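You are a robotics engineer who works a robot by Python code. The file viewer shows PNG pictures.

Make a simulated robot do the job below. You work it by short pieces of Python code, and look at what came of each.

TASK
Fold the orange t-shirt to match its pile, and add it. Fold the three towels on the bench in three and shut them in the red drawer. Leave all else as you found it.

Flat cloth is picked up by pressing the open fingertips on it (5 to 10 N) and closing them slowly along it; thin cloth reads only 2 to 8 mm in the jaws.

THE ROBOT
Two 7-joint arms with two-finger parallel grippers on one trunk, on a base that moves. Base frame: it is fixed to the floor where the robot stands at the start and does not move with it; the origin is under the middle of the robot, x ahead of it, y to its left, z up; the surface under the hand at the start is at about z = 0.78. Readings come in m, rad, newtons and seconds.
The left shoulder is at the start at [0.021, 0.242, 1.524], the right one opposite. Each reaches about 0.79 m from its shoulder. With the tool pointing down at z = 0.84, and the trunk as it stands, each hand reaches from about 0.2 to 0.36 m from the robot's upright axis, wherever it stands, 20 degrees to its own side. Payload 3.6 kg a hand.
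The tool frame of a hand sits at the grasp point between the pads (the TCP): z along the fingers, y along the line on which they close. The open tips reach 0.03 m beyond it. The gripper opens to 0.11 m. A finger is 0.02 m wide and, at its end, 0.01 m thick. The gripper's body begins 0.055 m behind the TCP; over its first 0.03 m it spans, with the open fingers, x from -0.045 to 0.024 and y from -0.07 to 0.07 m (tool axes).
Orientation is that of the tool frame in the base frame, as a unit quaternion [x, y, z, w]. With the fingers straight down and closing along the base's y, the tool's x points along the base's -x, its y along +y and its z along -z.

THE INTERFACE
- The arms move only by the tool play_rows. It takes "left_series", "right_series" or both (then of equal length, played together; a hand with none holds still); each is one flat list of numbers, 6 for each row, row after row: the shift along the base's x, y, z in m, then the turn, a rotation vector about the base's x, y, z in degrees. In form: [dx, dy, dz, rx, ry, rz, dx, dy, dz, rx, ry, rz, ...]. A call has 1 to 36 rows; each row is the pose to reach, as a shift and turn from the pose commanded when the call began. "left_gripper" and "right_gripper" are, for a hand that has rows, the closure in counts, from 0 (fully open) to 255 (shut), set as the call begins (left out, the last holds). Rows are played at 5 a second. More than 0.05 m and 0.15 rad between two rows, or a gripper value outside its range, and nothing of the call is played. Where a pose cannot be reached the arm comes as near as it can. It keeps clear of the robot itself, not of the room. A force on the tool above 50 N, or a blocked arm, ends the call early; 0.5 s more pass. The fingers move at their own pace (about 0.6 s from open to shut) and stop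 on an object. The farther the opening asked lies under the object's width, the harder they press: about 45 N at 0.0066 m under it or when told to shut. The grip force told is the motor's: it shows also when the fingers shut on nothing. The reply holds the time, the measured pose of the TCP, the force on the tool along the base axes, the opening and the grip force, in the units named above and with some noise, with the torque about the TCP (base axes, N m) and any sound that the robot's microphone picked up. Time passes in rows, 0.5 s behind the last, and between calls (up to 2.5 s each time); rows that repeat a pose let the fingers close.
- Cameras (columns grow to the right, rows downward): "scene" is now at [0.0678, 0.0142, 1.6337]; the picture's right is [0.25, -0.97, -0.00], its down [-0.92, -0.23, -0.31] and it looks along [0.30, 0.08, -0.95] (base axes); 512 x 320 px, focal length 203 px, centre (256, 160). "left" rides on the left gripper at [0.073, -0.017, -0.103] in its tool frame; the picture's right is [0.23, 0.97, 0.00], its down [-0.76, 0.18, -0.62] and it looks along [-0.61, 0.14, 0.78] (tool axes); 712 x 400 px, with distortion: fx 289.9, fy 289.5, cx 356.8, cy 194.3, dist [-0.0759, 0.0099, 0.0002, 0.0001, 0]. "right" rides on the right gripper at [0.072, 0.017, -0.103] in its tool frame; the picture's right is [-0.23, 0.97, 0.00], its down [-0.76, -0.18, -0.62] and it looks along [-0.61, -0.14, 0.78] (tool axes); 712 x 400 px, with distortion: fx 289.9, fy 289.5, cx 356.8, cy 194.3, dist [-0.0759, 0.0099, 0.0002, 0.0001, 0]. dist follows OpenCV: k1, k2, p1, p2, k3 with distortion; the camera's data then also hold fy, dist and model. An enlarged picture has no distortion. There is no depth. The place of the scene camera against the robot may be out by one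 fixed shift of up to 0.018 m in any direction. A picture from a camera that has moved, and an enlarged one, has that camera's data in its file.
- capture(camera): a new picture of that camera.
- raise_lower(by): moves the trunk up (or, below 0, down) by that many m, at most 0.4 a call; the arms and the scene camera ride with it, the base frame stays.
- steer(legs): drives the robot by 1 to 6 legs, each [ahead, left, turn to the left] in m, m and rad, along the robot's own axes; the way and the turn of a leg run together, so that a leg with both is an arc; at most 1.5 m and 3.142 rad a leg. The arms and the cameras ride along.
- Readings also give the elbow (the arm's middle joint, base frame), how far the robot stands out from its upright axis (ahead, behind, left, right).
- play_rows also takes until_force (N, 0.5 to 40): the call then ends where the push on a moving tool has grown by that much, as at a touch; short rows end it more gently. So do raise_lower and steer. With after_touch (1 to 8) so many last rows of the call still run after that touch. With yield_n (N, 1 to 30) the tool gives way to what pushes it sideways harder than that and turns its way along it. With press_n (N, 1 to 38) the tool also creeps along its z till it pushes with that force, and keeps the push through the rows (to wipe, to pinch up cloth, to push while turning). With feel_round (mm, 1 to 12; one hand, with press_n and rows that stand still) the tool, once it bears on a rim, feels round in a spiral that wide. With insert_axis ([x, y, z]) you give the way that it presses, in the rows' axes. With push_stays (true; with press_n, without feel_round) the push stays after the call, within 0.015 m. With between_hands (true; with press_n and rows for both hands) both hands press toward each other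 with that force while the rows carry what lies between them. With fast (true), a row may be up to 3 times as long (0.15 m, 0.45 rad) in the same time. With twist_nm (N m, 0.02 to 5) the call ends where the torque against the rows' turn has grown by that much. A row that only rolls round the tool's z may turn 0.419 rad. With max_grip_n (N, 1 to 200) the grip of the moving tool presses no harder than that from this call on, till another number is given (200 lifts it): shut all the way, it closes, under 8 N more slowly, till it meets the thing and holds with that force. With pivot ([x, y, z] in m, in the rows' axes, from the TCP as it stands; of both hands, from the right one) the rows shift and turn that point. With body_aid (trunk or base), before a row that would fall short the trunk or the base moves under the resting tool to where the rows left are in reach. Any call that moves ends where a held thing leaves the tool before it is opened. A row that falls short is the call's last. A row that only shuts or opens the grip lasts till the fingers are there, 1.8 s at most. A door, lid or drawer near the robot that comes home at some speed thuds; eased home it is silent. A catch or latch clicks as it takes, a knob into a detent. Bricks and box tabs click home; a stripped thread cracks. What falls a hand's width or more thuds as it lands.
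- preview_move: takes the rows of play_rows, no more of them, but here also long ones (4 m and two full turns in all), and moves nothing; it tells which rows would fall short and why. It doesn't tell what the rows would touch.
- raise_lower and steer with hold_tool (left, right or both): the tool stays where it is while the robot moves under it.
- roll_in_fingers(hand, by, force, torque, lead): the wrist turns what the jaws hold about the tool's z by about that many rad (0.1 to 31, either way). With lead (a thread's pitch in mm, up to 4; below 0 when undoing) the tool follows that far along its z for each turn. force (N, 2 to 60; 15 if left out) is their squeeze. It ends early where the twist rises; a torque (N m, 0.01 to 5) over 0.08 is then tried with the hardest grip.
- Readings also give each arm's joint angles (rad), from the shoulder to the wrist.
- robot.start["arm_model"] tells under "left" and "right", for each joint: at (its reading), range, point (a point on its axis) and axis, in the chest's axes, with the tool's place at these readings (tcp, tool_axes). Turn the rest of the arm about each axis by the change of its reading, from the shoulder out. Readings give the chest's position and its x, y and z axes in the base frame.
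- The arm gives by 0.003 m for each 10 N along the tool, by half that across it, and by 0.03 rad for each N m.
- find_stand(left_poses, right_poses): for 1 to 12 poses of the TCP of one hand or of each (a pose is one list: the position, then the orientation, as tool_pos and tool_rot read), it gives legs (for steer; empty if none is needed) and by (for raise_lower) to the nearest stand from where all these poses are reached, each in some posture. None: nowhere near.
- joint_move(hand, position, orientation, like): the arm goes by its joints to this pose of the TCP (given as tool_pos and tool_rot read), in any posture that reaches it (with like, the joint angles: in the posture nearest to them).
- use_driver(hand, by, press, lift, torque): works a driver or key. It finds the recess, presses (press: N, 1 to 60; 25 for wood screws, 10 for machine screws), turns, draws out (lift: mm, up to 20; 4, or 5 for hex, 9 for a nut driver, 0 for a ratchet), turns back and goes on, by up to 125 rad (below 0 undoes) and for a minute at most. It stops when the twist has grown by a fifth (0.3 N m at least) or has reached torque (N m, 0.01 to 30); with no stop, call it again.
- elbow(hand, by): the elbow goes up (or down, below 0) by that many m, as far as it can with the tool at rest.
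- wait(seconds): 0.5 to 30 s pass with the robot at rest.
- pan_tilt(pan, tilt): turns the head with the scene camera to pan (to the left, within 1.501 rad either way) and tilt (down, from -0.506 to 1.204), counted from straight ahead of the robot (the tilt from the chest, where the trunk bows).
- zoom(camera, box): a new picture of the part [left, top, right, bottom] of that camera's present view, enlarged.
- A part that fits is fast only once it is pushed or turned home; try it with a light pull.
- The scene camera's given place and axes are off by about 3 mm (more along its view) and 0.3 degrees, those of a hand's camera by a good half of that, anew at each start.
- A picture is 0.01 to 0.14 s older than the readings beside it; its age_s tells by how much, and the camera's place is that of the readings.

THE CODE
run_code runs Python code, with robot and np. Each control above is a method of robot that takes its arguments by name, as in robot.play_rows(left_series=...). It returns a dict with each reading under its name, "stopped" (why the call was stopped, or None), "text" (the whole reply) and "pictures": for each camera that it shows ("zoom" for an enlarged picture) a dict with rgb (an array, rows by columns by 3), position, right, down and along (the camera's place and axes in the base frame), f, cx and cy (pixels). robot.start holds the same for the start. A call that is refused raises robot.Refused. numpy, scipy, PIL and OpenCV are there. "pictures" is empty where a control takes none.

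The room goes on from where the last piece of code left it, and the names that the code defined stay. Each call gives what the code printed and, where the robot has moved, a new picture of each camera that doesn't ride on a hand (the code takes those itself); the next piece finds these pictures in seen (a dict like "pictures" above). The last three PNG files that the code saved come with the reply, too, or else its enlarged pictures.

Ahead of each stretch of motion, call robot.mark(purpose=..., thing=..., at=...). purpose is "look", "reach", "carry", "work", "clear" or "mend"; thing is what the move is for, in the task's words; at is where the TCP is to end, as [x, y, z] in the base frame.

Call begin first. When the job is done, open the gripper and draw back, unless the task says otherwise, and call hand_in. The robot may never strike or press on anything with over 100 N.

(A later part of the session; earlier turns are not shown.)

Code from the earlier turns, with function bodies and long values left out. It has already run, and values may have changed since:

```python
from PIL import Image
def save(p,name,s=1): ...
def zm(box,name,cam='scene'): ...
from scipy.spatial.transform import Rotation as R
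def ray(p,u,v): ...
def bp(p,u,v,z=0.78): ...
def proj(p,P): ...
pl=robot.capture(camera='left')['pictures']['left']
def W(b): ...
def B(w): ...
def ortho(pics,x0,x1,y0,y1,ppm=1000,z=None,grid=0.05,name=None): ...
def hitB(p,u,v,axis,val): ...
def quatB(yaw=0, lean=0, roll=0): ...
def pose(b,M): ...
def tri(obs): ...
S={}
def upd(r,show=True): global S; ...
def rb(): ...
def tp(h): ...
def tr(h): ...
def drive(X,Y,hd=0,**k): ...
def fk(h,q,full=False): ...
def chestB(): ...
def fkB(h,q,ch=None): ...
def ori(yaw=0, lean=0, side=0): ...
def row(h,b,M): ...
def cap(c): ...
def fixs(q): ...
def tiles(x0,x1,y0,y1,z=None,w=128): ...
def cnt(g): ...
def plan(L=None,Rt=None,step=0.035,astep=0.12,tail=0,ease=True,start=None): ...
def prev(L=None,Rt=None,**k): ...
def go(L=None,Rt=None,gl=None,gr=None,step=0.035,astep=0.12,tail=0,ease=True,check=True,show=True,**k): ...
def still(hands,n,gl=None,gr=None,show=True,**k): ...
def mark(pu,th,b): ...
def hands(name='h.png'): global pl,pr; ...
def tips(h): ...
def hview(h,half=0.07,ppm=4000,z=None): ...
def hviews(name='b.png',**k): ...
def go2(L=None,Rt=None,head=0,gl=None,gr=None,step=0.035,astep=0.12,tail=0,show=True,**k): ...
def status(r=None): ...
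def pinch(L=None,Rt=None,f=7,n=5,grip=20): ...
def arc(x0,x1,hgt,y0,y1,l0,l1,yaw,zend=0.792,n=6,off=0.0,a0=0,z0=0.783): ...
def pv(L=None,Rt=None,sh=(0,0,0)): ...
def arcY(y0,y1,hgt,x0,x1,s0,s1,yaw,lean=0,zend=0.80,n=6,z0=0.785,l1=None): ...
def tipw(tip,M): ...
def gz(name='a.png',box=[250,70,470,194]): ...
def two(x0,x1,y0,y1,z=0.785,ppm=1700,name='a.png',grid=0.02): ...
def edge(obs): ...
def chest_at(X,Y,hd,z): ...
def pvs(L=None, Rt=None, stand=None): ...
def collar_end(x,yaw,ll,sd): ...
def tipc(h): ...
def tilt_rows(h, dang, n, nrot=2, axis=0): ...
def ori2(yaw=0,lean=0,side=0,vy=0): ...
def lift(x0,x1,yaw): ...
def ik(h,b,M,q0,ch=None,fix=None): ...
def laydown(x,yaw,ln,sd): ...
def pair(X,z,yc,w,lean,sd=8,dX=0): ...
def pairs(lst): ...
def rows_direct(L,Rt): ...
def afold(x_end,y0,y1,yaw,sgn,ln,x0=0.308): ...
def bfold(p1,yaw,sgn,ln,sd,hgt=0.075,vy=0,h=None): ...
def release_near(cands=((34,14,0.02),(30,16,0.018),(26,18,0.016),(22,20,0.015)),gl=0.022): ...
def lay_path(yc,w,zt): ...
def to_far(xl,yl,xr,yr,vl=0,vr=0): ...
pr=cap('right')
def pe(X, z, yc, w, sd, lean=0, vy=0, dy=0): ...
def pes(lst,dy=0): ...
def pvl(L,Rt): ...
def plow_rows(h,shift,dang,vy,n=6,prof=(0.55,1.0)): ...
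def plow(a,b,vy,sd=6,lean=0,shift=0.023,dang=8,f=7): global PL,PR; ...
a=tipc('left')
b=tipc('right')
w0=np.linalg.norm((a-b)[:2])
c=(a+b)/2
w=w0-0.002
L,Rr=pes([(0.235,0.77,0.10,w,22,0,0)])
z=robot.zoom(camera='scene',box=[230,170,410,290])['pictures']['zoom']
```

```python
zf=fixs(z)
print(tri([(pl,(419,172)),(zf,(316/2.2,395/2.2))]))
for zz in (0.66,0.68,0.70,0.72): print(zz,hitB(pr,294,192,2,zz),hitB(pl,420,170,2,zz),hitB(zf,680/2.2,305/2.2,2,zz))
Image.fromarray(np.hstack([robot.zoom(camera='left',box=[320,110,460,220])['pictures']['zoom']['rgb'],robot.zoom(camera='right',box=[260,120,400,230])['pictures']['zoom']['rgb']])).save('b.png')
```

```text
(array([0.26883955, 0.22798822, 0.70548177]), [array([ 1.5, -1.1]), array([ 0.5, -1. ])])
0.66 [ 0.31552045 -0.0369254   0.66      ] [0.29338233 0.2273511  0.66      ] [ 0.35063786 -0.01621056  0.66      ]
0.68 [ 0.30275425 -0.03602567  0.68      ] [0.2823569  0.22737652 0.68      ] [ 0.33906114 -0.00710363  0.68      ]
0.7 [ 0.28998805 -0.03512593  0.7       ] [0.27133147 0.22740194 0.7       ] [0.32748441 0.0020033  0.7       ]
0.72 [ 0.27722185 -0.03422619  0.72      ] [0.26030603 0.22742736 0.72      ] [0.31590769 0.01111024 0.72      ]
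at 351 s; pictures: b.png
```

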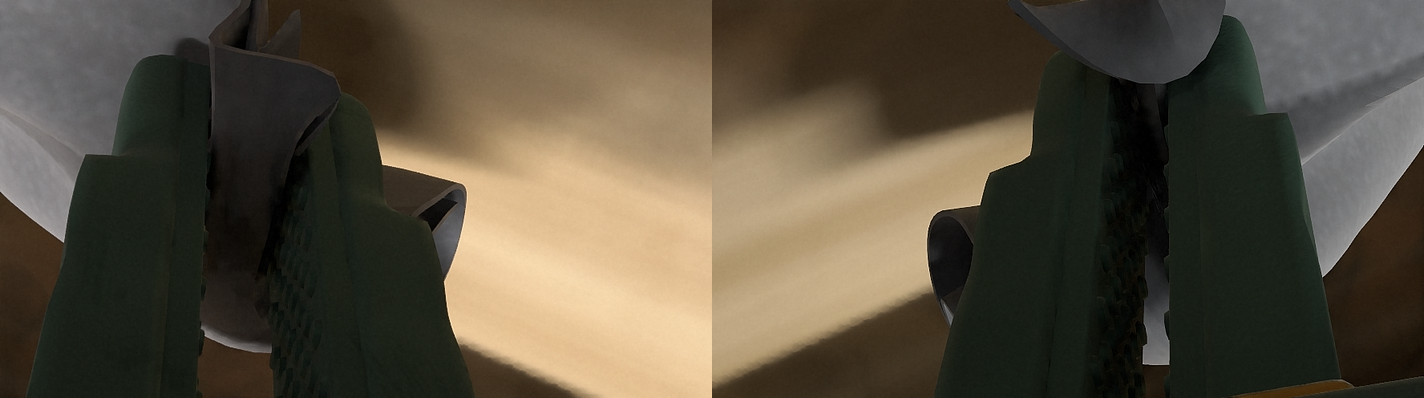

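```python
L,Rr=pes([(0.272,0.712,0.10,w,26,0,0),(0.245,0.678,0.10,w,31,0,0),(0.21,0.648,0.10,w+0.002,36,0,0),(0.183,0.631,0.10,w+0.003,40,0,0)])
go(L,Rr,step=0.02)
hands()
z=robot.zoom(camera='scene',box=[230,190,430,315])['pictures']['zoom'];save(z,'a.png',2.2)
```

```text
t=353.4 robot [-0.206  0.295  0.   ] chest [-0.162  0.297  1.21 ] bow 7.3 out [0.45, 0.3, 0.31, 0.52]
  L [0.1857 0.2128 0.6569] z [ 0.01 -0.64 -0.77] y [ 0.    0.77 -0.64] F [ 3.   1.2 10.8] gap 0.0109 g 19.7 elb [0.07 0.54 0.98] q [ 0.9   0.08 -1.76  0.97  1.76 -0.46  0.71]
  R [ 0.1837 -0.0123  0.654 ] z [ 0.    0.65 -0.76] y [-0.    0.76  0.65] F [-0.2 -0.4  2. ] gap 0.0059 g 18.5 elb [-0.03 -0.15  1.  ] q [ 0.56  0.78 -1.06  0.99  2.3  -1.11 -0.1 ]
at 353 s; pictures: scene, h.png, a.png
```

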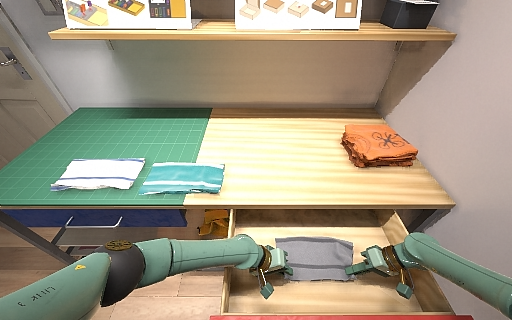

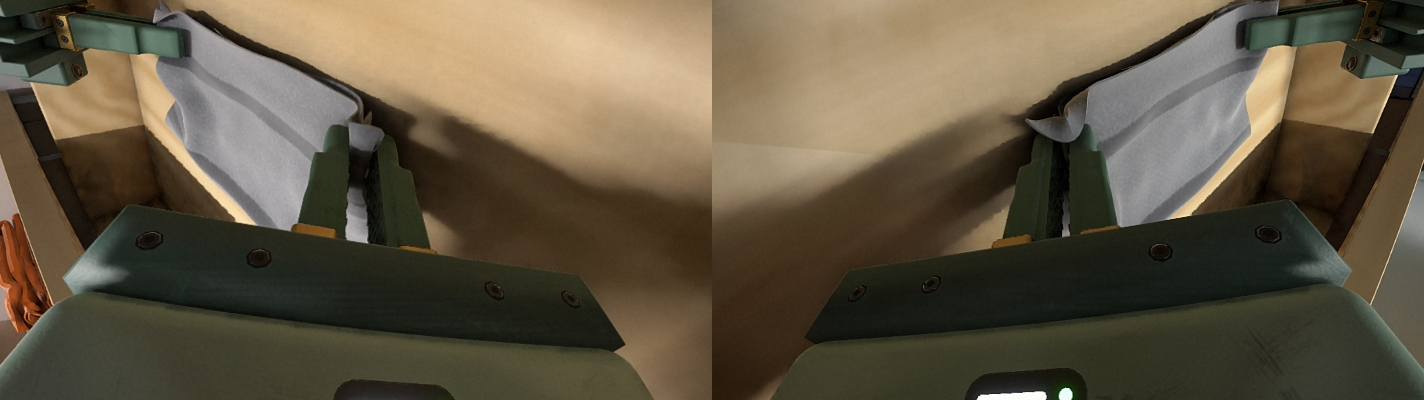

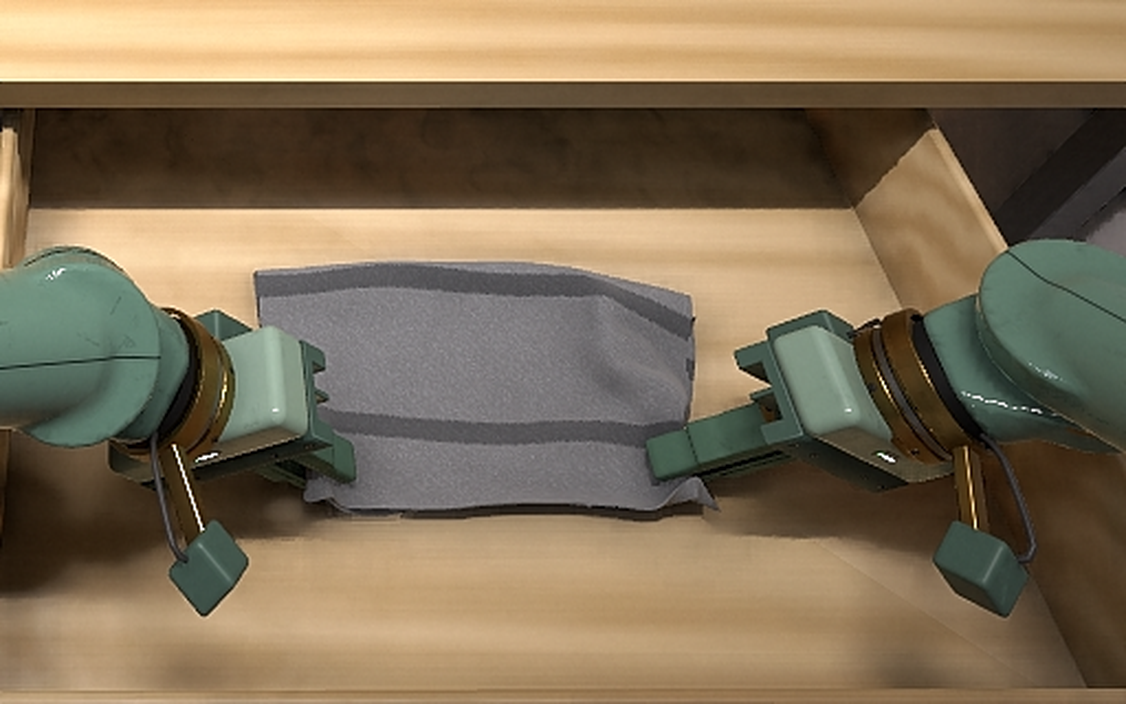

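```python
def let_go(out=0.03,gap=0.028,end=None,sd1=35):
    a=tipc('left');b=tipc('right');c=(a+b)/2;ww=a[1]-b[1]
    lst=[(c[0],c[2]+0.011,c[1],ww+0.006,40,0,0),(c[0],c[2]+0.03,c[1],ww+2*out,sd1,0,0),(c[0]+0.02,c[2]+0.10,c[1],ww+2*out+0.01,20,0,0)]+end
    L,Rr=pes(lst)
    o=plan(L,Rr,step=0.033,astep=0.12)
    t=robot.preview_move(**o)['text']
    if 'every row is in reach' not in t: raise RuntimeError(t)
    for k in list(o):
        r_=np.array(o[k]).reshape(-1,6);hd=np.array([[0,0,0.004,0,0,0],[0,0,0.007,0,0,0]])
        r_[:,2]=np.maximum(r_[:,2],0.007)
        o[k]=[float(x) for x in np.vstack([hd,r_]).ravel()]
    return upd(robot.play_rows(**o,left_gripper=cnt(gap),right_gripper=cnt(gap)))
mark('clear','grey towel',[0.27,0.16,0.89])
let_go(end=[(0.25,0.86,0.17,0.25,8,0,0)])
z=robot.zoom(camera='scene',box=[230,190,430,315])['pictures']['zoom'];save(z,'a.png',2.2)
hands()
```

```text
t=356.4 robot [-0.206  0.295  0.   ] chest [-0.161  0.296  1.21 ] bow 7.3 out [0.51, 0.3, 0.35, 0.55]
  L [0.2481 0.2996 0.8865] z [-0.01 -0.14 -0.99] y [-0.01  0.99 -0.14] F [-0.   0.1  0.1] gap 0.0279 g 0.2 elb [0.17 0.58 1.2 ] q [ 1.7   0.21 -2.    1.57  1.94 -1.18  1.67]
  R [0.2494 0.04   0.89  ] z [ 0.    0.14 -0.99] y [-0.    0.99  0.14] F [ 0.3 -0.7  0.6] gap 0.0279 g 0.1 elb [ 0.04 -0.18  1.11] q [ 1.18  0.95 -1.31  1.82  1.83 -1.66  1.34]
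at 356 s; pictures: scene, a.png, h.png
```

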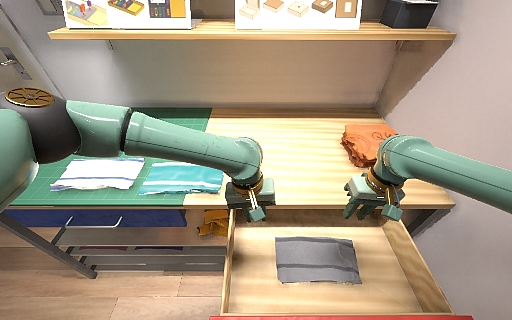

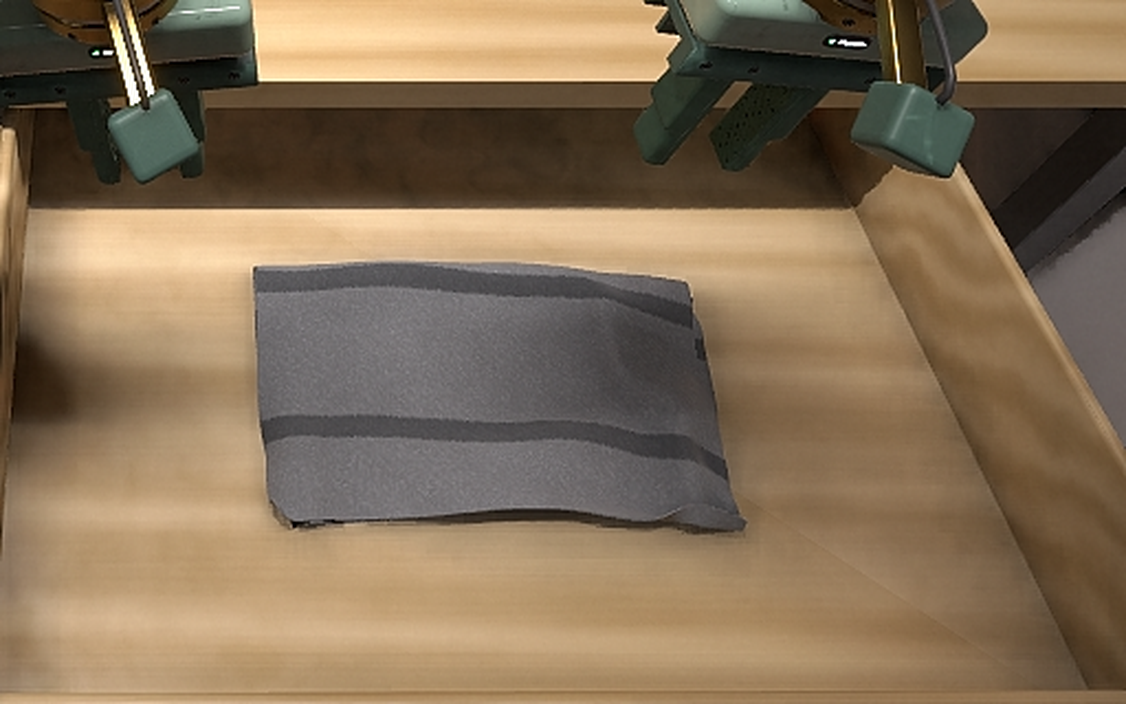

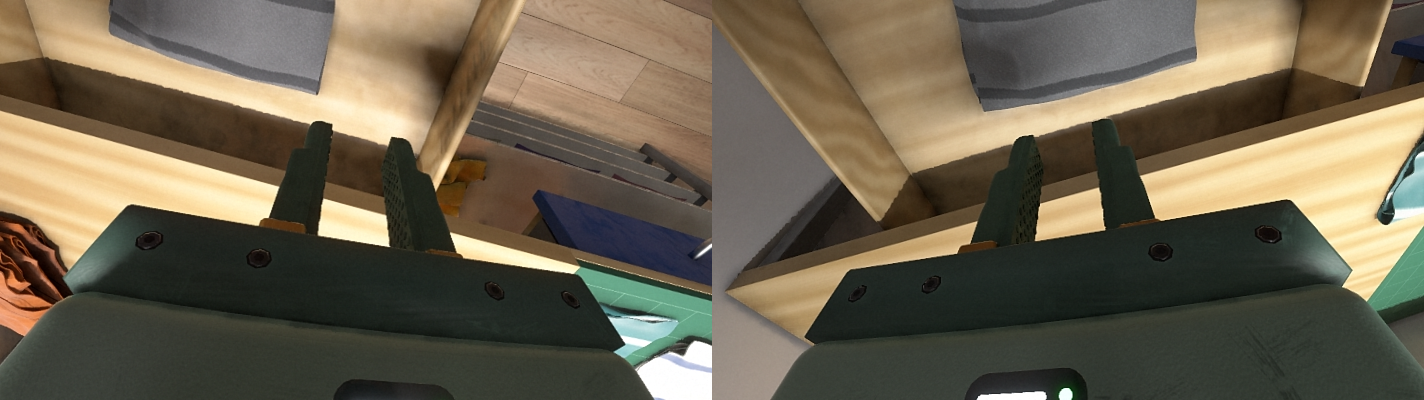

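```python
T=tiles(0.10,0.36,-0.10,0.30,z=0.63,w=110);ortho(T,0.10,0.36,-0.10,0.30,ppm=2000,z=0.63,grid=0.02,name='a.png')
T=tiles(0.34,0.58,0.40,1.05,z=0.79,w=96);ortho(T,0.34,0.58,0.40,1.05,ppm=2000,z=0.79,grid=0.02,name='b.png')
for Yr,ln in ((0.56,0),(0.56,5),(0.56,8)):
    dy=0.295-Yr
    L,Rr=pes([(0.402,0.82,0.563,0.235,6,ln,0),(0.402,0.783,0.563,0.235,6,ln,0),(0.402,0.785,0.563,0.19,14,ln,0)],dy)
    print(Yr,ln,pvl(L,Rr))
```

```text
0.56 0 every row is in reach
0.56 5 every row is in reach
0.56 8 every row is in reach
at 356 s; pictures: scene, a.png, b.png
```

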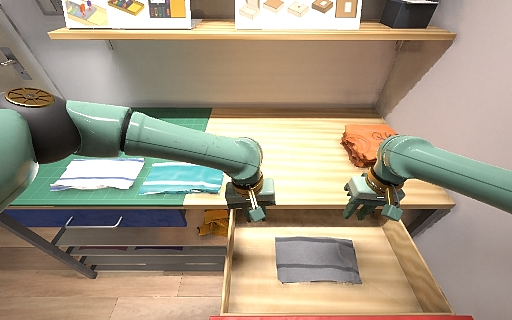

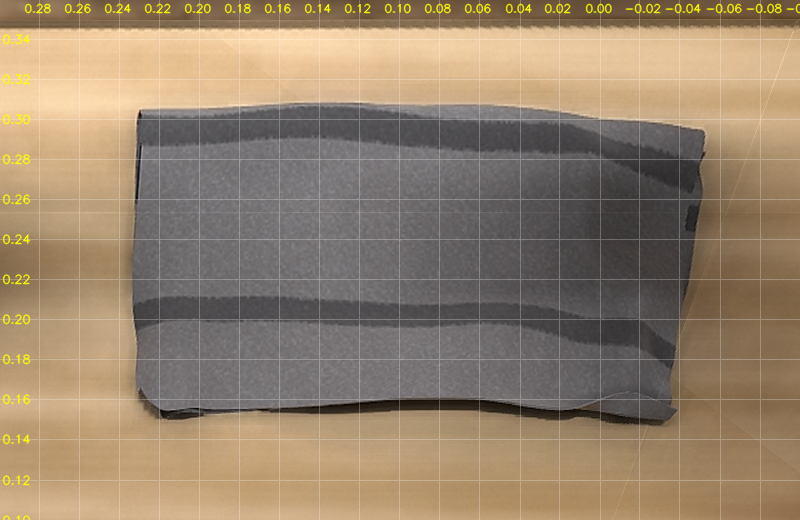

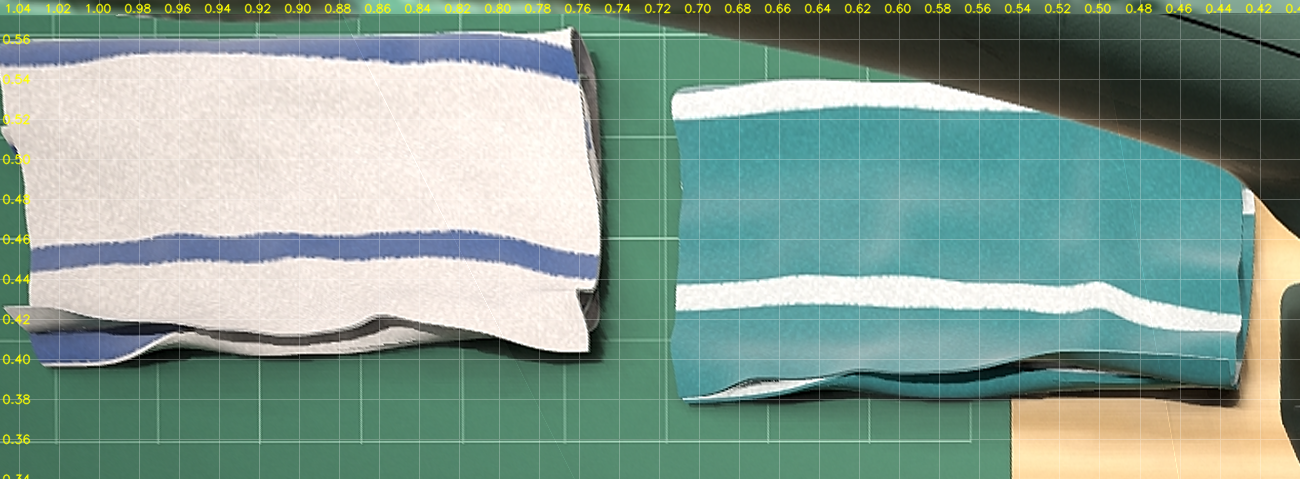

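```python
mark('reach','teal towel',[0.402,0.563,0.85])
drive(-0.206,0.56,0)
L,Rr=pes([(0.402,0.82,0.5635,0.233,6,0,0)])
go(L,Rr,gl=0.06,gr=0.06,step=0.04,astep=0.13)
hands(); hviews(z=0.787)
```

```text
t=358.4 robot [-0.206  0.56   0.   ] chest [-0.161  0.56   1.21 ] bow 7.3 out [0.51, 0.3, 0.35, 0.55]
  L [0.2475 0.5634 0.8864] z [-0.02 -0.14 -0.99] y [-0.01  0.99 -0.14] F [-0.1  0.4 -0.3] gap 0.0279 g 0.0 elb [0.17 0.84 1.2 ] q [ 1.7   0.21 -2.    1.58  1.94 -1.18  1.67]
  R [0.2496 0.3035 0.8897] z [ 0.    0.14 -0.99] y [-0.    0.99  0.14] F [ 0.2 -0.7  0.3] gap 0.0279 g 0.0 elb [0.04 0.08 1.11] q [ 1.18  0.95 -1.3   1.82  1.83 -1.66  1.33]
t=360.6 robot [-0.206  0.559  0.   ] chest [-0.161  0.561  1.21 ] bow 7.3 out [0.67, 0.3, 0.35, 0.34]
  L [0.4023 0.6845 0.8495] z [ 0.   -0.11 -0.99] y [-0.    0.99 -0.11] F [ 0.2  0.3 -0.2] gap 0.0598 g 0.1 elb [0.16 0.83 1.14] q [ 1.5   0.19 -1.84  0.78  2.13 -1.36  0.95]
  R [0.4018 0.4453 0.8497] z [-0.    0.1  -0.99] y [0.   0.99 0.1 ] F [ 0.4 -0.3  0.4] gap 0.0601 g 0.1 elb [0.15 0.29 1.09] q [ 1.3   0.17 -1.3   0.76  1.74 -1.63  1.05]
at 361 s; pictures: scene, h.png, b.png
```

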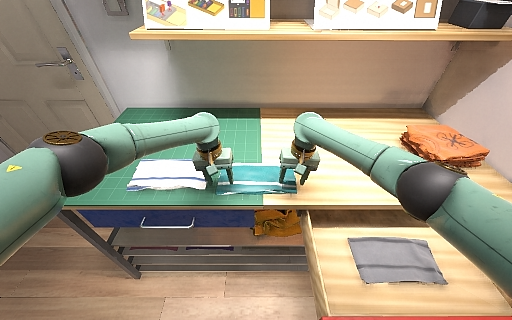

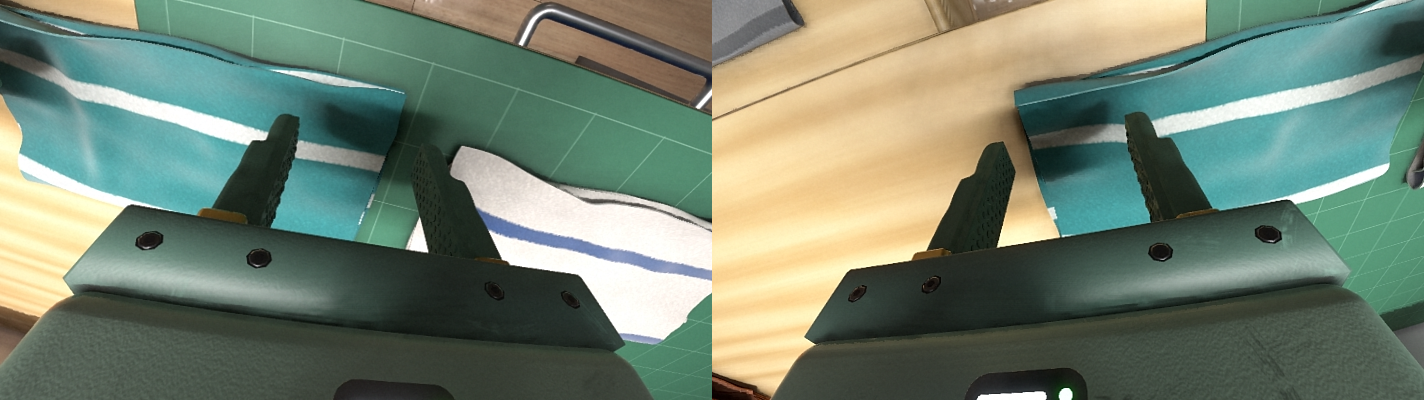

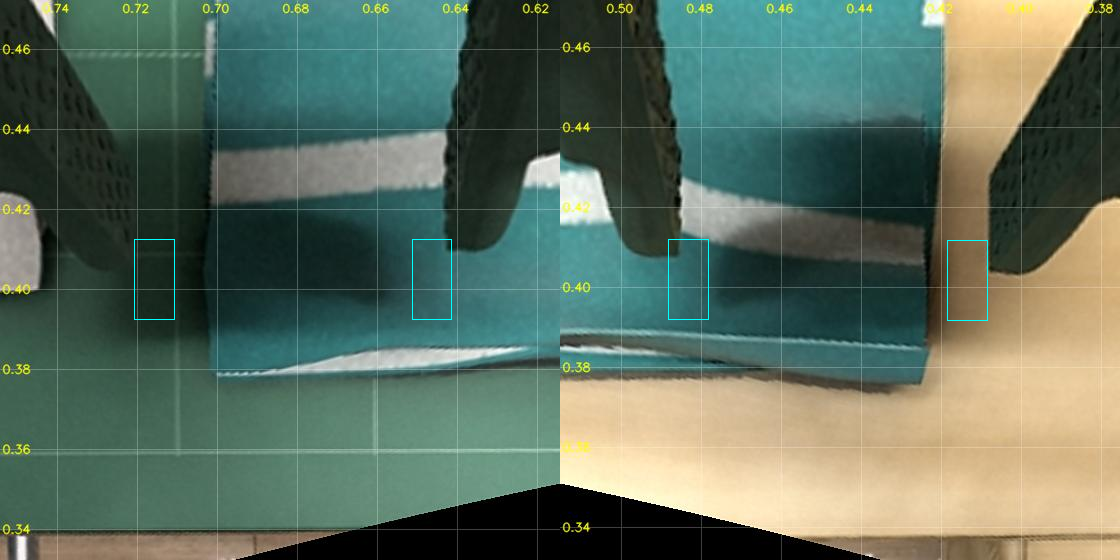

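```python
def plow_rows(h,shift,dang,vy,n=11,m=8):
    s=-1 if h=='left' else 1
    a=np.radians(vy);u=np.array([-np.sin(a),np.cos(a),0]);ax=np.array([np.cos(a),np.sin(a),0])
    c=tipc(h);out=[]
    for i in range(n):
        f=min(1,(i+1.5)/(m+0.5))
        M=R.from_rotvec(W(ax)*np.radians(s*dang)*f*f)*tr(h)
        out+=row(h,tipw(c+s*u*shift*f,M)[0],M)
    return [float(x) for x in out]
a=tipc('left');b=tipc('right');print(a,b)
mark('reach','teal towel',[0.402,0.563,0.815])
plow([a[0],a[1]-0.003,0.787],[b[0],b[1],0.786],0,shift=0.023)
hands();gz('a.png',[220,50,500,208])
```

```text
[0.40237069 0.68116008 0.81968374] [0.40175295 0.44832453 0.81985223]
pressed [(array([0.4025, 0.6773, 0.7857]), [0.4, -0.3, 7.8]), (array([0.4021, 0.4473, 0.7845]), [1.6, -0.2, 7.5])]
t=365.7 robot [-0.205  0.559  0.   ] chest [-0.162  0.561  1.21 ] bow 7.3 out [0.67, 0.3, 0.32, 0.32]
  L [0.4016 0.6606 0.8146] z [-0.   -0.24 -0.97] y [-0.    0.97 -0.24] F [-0.5  1.   2.2] gap 0.0087 g 4.4 elb [0.15 0.81 1.11] q [ 1.38  0.13 -1.73  0.61  2.14 -1.28  0.78]
  R [0.4014 0.4633 0.8128] z [ 0.    0.24 -0.97] y [0.   0.97 0.24] F [ 0.4 -1.5  1.1] gap 0.0065 g 0.1 elb [0.14 0.31 1.07] q [ 1.23  0.1  -1.22  0.6   1.72 -1.47  0.83]
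at 366 s; pictures: scene, h.png, a.png
```

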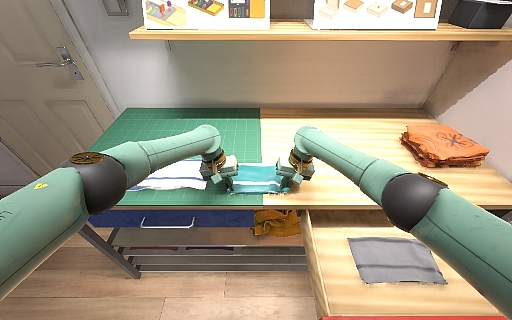

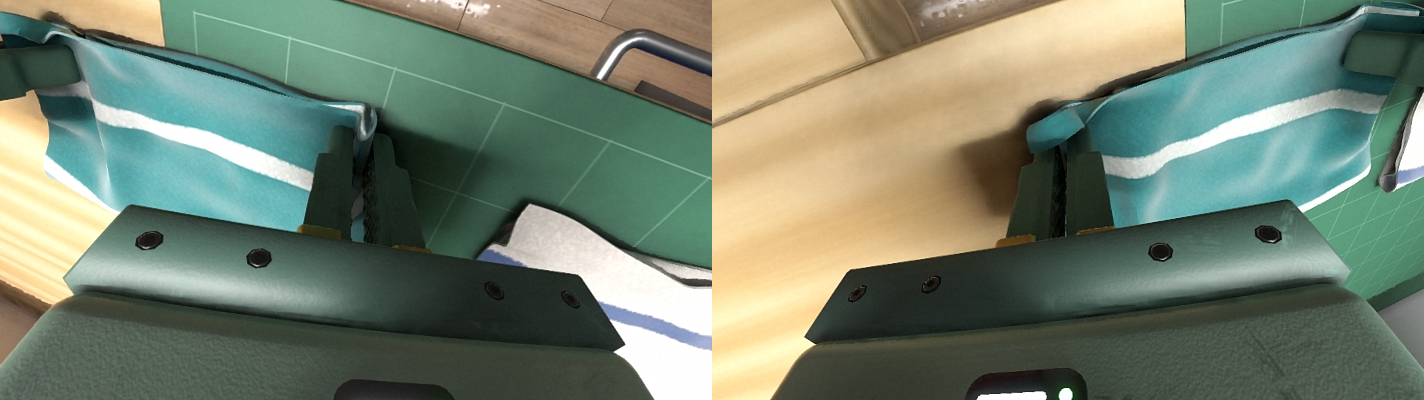

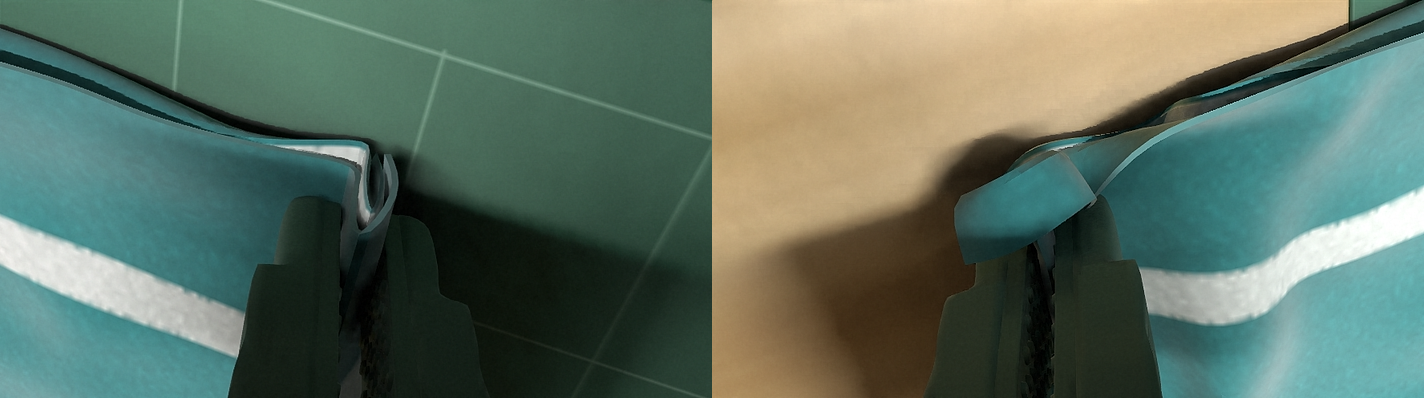

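```python
a=tipc('left');b=tipc('right');w0=np.linalg.norm((a-b)[:2]);c=(a+b)/2;print(w0,c)
mark('carry','teal towel',[0.185,0.10,0.665])
L,Rr=pes([(c[0]-0.003,0.835,c[1],w0-0.001,14,0,0)])
go2(L,Rr,head=1,gl=0,gr=0,step=0.02,max_grip_n=20)
hands();gz('b.png',[220,50,500,208])
z=robot.zoom(camera='scene',box=[190,145,330,225])['pictures']['zoom'];save(z,'a.png',2.2)
```

```text
0.1829950184114809 [0.40147223 0.56200782 0.78456505]
t=367.5 robot [-0.206  0.559  0.   ] chest [-0.161  0.561  1.21 ] bow 7.4 out [0.67, 0.3, 0.36, 0.36]
  L [0.3992 0.6608 0.8636] z [-0.   -0.24 -0.97] y [ 0.    0.97 -0.24] F [ 0.4  0.1 -0.1] gap 0.0065 g 20.3 elb [0.16 0.85 1.14] q [ 1.48  0.23 -1.73  0.84  2.14 -1.34  0.93]
  R [0.3989 0.4637 0.8634] z [-0.    0.25 -0.97] y [-0.01  0.97  0.25] F [ 0.5 -0.9  0.3] gap 0.0034 g 18.5 elb [0.14 0.28 1.09] q [ 1.27  0.2  -1.21  0.84  1.78 -1.61  1.02]
at 367 s; pictures: scene, h.png, b.png, a.png
```

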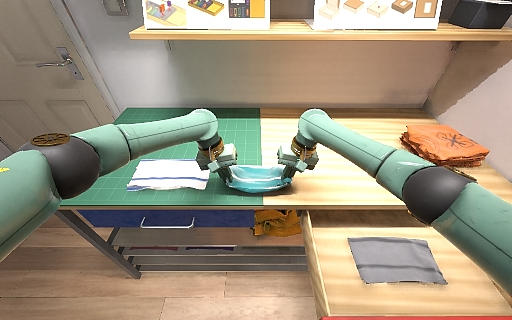

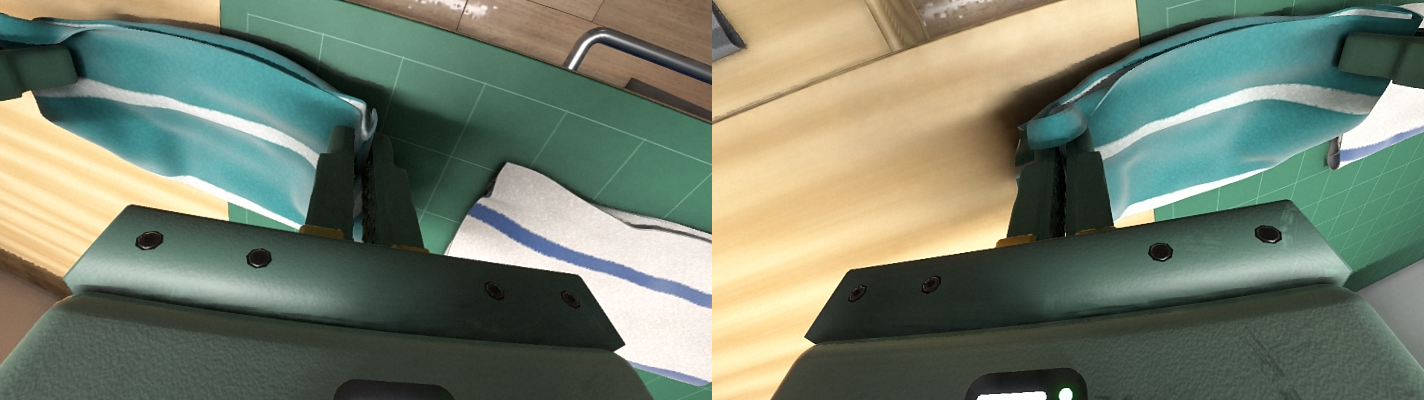

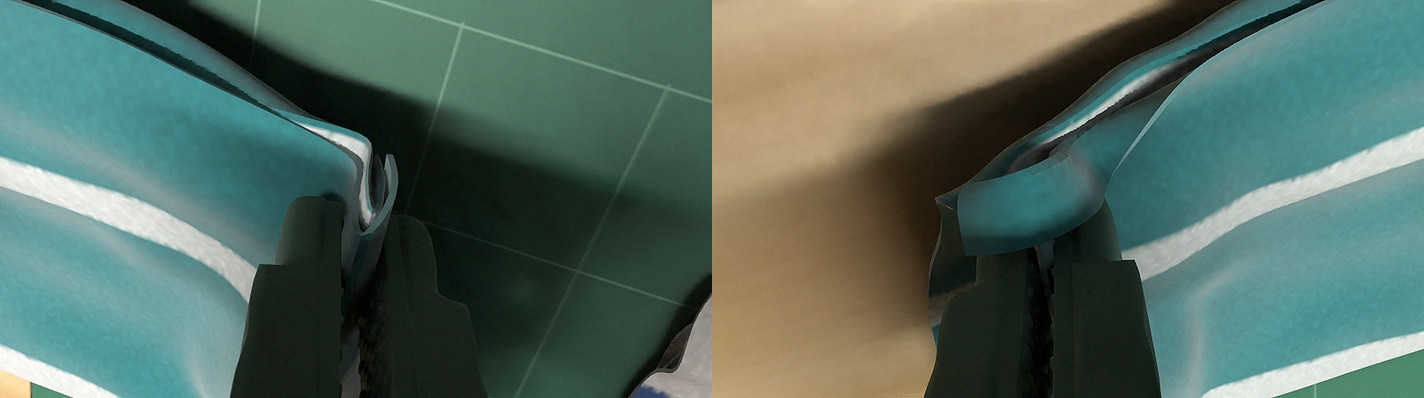

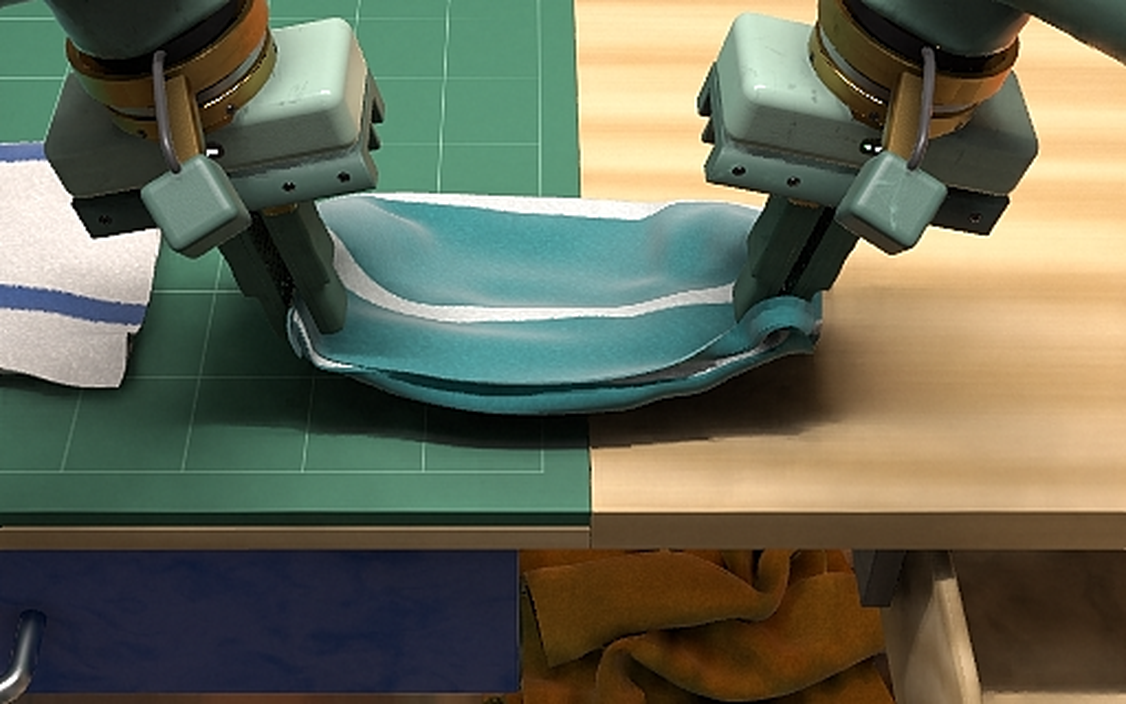

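```python
w=w0+0.008
L,Rr=pes([(0.375,0.90,0.555,w,14,0,0),(0.31,0.92,0.52,w,15,0,0),(0.25,0.91,0.47,w,16,0,0)])
go(L,Rr,step=0.03)
assert S['right_finger_gap']>0.002 and S['left_finger_gap']>0.004
drive(-0.206,0.295,0)
hands()
z=robot.zoom(camera='scene',box=[210,170,390,290])['pictures']['zoom'];save(z,'a.png',2.2)
```

```text
t=369.8 robot [-0.206  0.559  0.   ] chest [-0.161  0.56   1.21 ] bow 7.3 out [0.51, 0.3, 0.4, 0.54]
  L [0.2494 0.573  0.9395] z [-0.   -0.28 -0.96] y [ 0.01  0.96 -0.28] F [-0.2 -3.2  0.3] gap 0.0065 g 21.5 elb [0.16 0.89 1.2 ] q [ 1.7   0.37 -1.85  1.72  1.94 -1.19  1.64]
  R [0.2498 0.3672 0.9402] z [-0.    0.28 -0.96] y [0.01 0.96 0.28] F [0.2 2.9 0.3] gap 0.0034 g 19.1 elb [0.06 0.1  1.11] q [ 1.2   0.87 -1.2   1.88  1.95 -1.7   1.46]
t=372.1 robot [-0.208  0.298  0.009] chest [-0.161  0.294  1.21 ] bow 7.3 out [0.51, 0.3, 0.4, 0.54]
  L [0.2496 0.3085 0.9394] z [ 0.   -0.28 -0.96] y [ 0.    0.96 -0.28] F [-0.6 -3.2 -0.1] gap 0.0065 g 20.6 elb [0.16 0.62 1.2 ] q [ 1.7   0.37 -1.85  1.72  1.94 -1.19  1.64]
  R [0.2507 0.103  0.9397] z [-0.01  0.28 -0.96] y [0.   0.96 0.28] F [0.3 3.  0.9] gap 0.0034 g 19.2 elb [ 0.06 -0.17  1.11] q [ 1.19  0.87 -1.2   1.88  1.95 -1.7   1.46]
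at 372 s; pictures: scene, h.png, a.png
```

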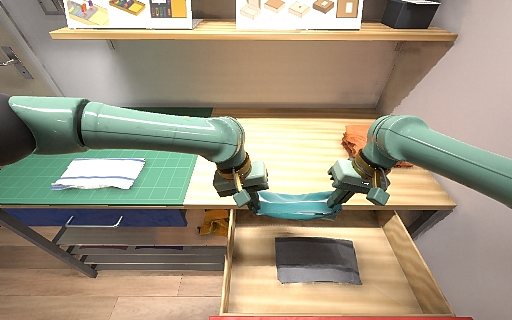

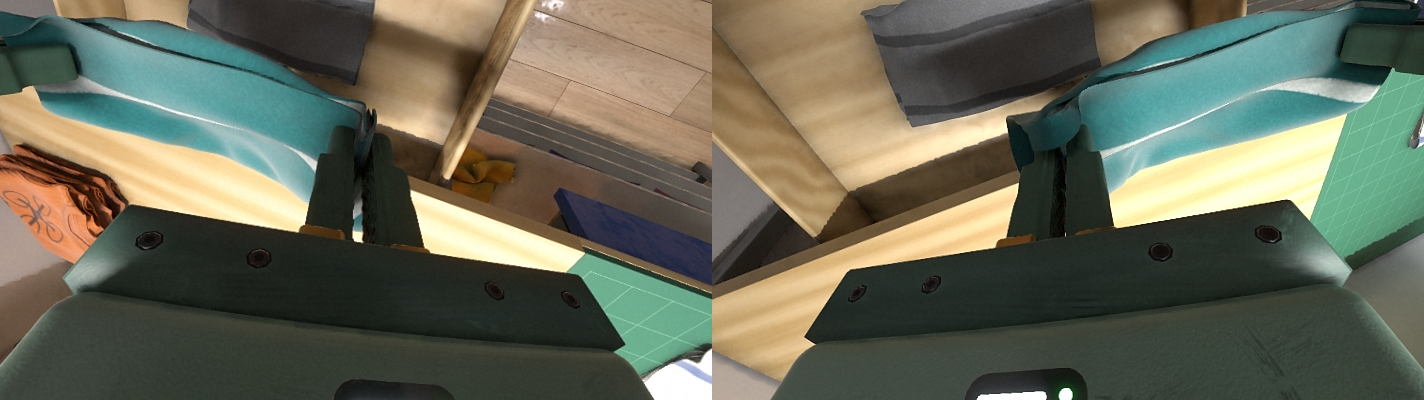

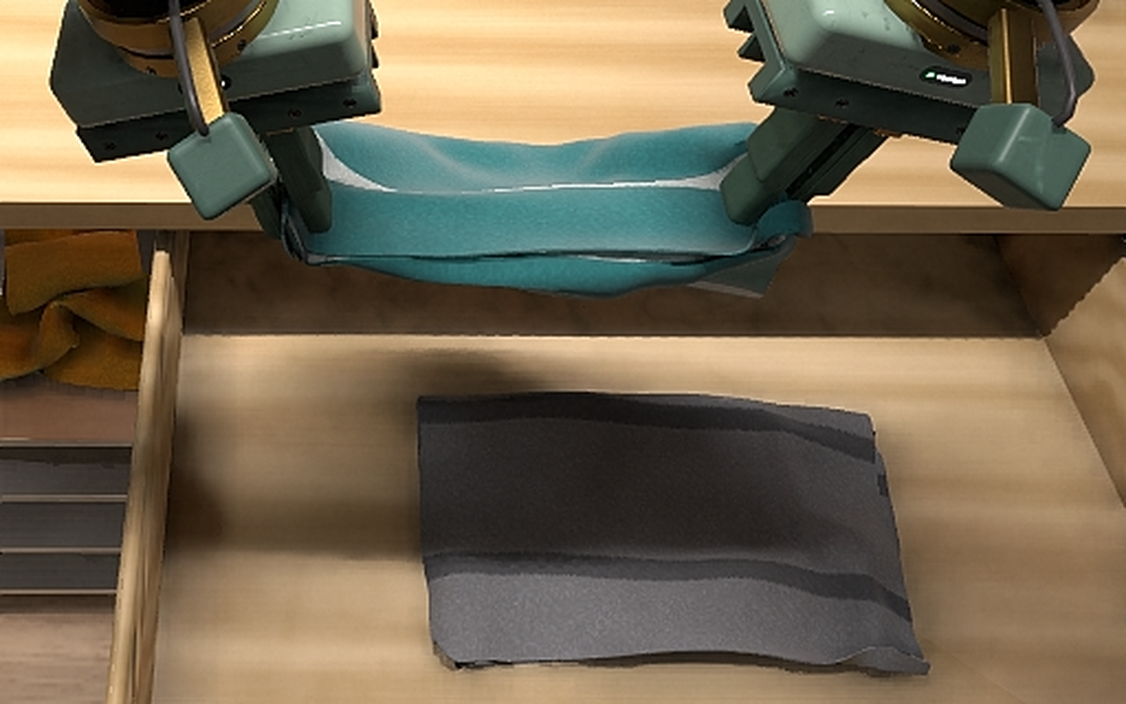

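```python
zl=robot.zoom(camera='left',box=[0,0,420,236])['pictures']['zoom'];zr=robot.zoom(camera='right',box=[270,0,690,236])['pictures']['zoom']
save(zl,'b.png',1.7);save(zr,'h.png',1.7)
z2=fixs(robot.zoom(camera='scene',box=[245,180,350,230])['pictures']['zoom']);save(z2,'a.png',2.4)
```

```text
at 372 s; pictures: b.png, h.png, a.png
```

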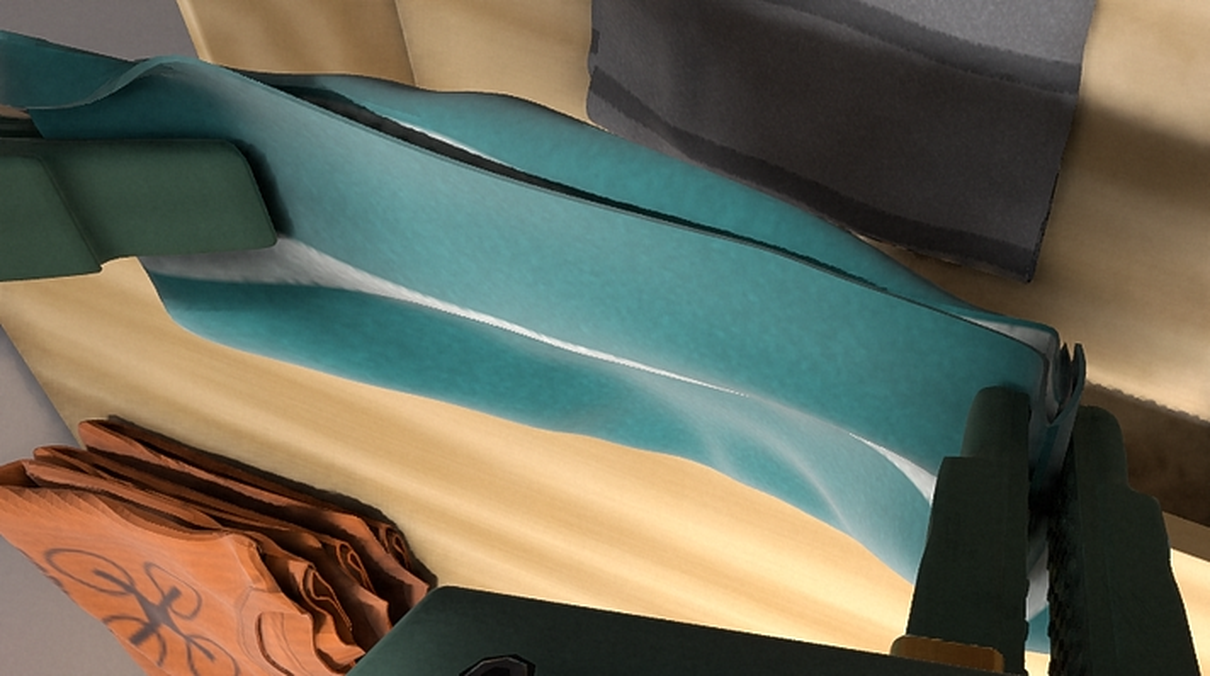

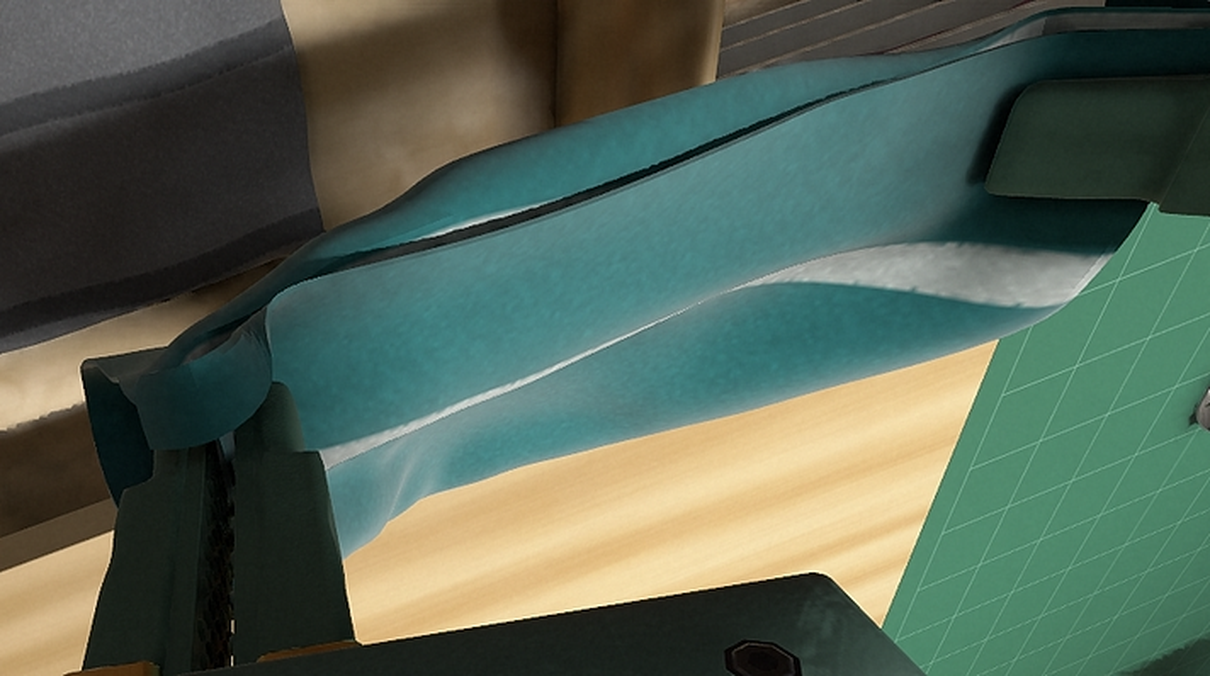

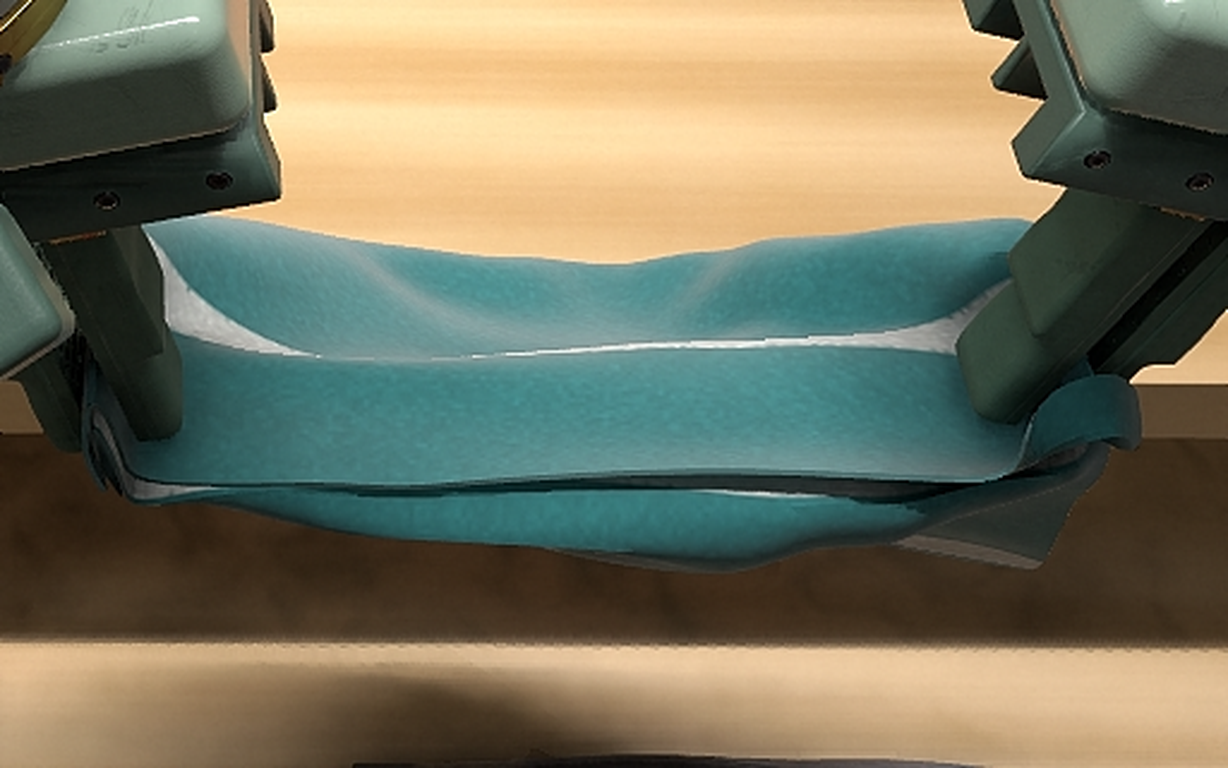

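```python
print(tri([(z2,(1040/2.4,565/2.4)),(zr,(85/1.7,362/1.7))]))
for zz in (0.79,0.80,0.82,0.84,0.86): print(zz,np.round(hitB(z2,1040/2.4,565/2.4,2,zz),3),np.round(hitB(zr,85/1.7,362/1.7,2,zz),3),np.round(hitB(z2,720/2.4,572/2.4,2,zz),3),np.round(hitB(z2,600/2.4,262/2.4,2,zz),3))
print(tipc('left'),tipc('right'))
```

```text
(array([0.24683414, 0.08525372, 0.85011763]), [array([0.2, 0.4]), array([0.4, 0.4])])
0.79 [0.283 0.06  0.79 ] [0.268 0.083 0.79 ] [0.28  0.145 0.79 ] [0.382 0.163 0.79 ]
0.8 [0.277 0.064 0.8  ] [0.264 0.084 0.8  ] [0.274 0.148 0.8  ] [0.374 0.165 0.8  ]
0.82 [0.265 0.073 0.82 ] [0.257 0.084 0.82 ] [0.262 0.153 0.82 ] [0.359 0.17  0.82 ]
0.84 [0.253 0.081 0.84 ] [0.25  0.085 0.84 ] [0.251 0.159 0.84 ] [0.343 0.175 0.84 ]
0.86 [0.241 0.09  0.86 ] [0.243 0.085 0.86 ] [0.239 0.164 0.86 ] [0.328 0.18  0.86 ]
[0.24959918 0.29998536 0.91063022] [0.2505411  0.11126364 0.91087246]
at 372 s; pictures: none, as the robot has not moved
```

```python
w=w0+0.0055
L,Rr=pes([(0.24,0.81,0.12,w,19,7,0),(0.262,0.748,0.10,w,22,16,0),(0.302,0.73,0.10,w,24,22,0)])
go(L,Rr,step=0.028)
hands()
z=fixs(robot.zoom(camera='scene',box=[230,170,410,290])['pictures']['zoom']);save(z,'a.png',2.2)
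```

```text
t=374.6 robot [-0.208  0.298  0.009] chest [-0.161  0.294  1.21 ] bow 7.4 out [0.52, 0.3, 0.3, 0.55]
  L [0.2916 0.2058 0.7556] z [ 0.34 -0.41 -0.85] y [ 0.15  0.91 -0.38] F [-0.2 -2.5 -0.3] gap 0.0065 g 20.4 elb [0.14 0.51 1.06] q [ 1.26  0.01 -1.96  1.17  1.03 -0.68  1.7 ]
  R [ 0.2917 -0.0066  0.7549] z [ 0.34  0.41 -0.85] y [-0.15  0.91  0.38] F [ 0.1 -0.2  0.9] gap 0.0034 g 18.8 elb [-0.02 -0.18  1.04] q [ 0.67  0.92 -1.02  1.45  1.58 -0.81  0.4 ]
at 375 s; pictures: scene, h.png, a.png
```

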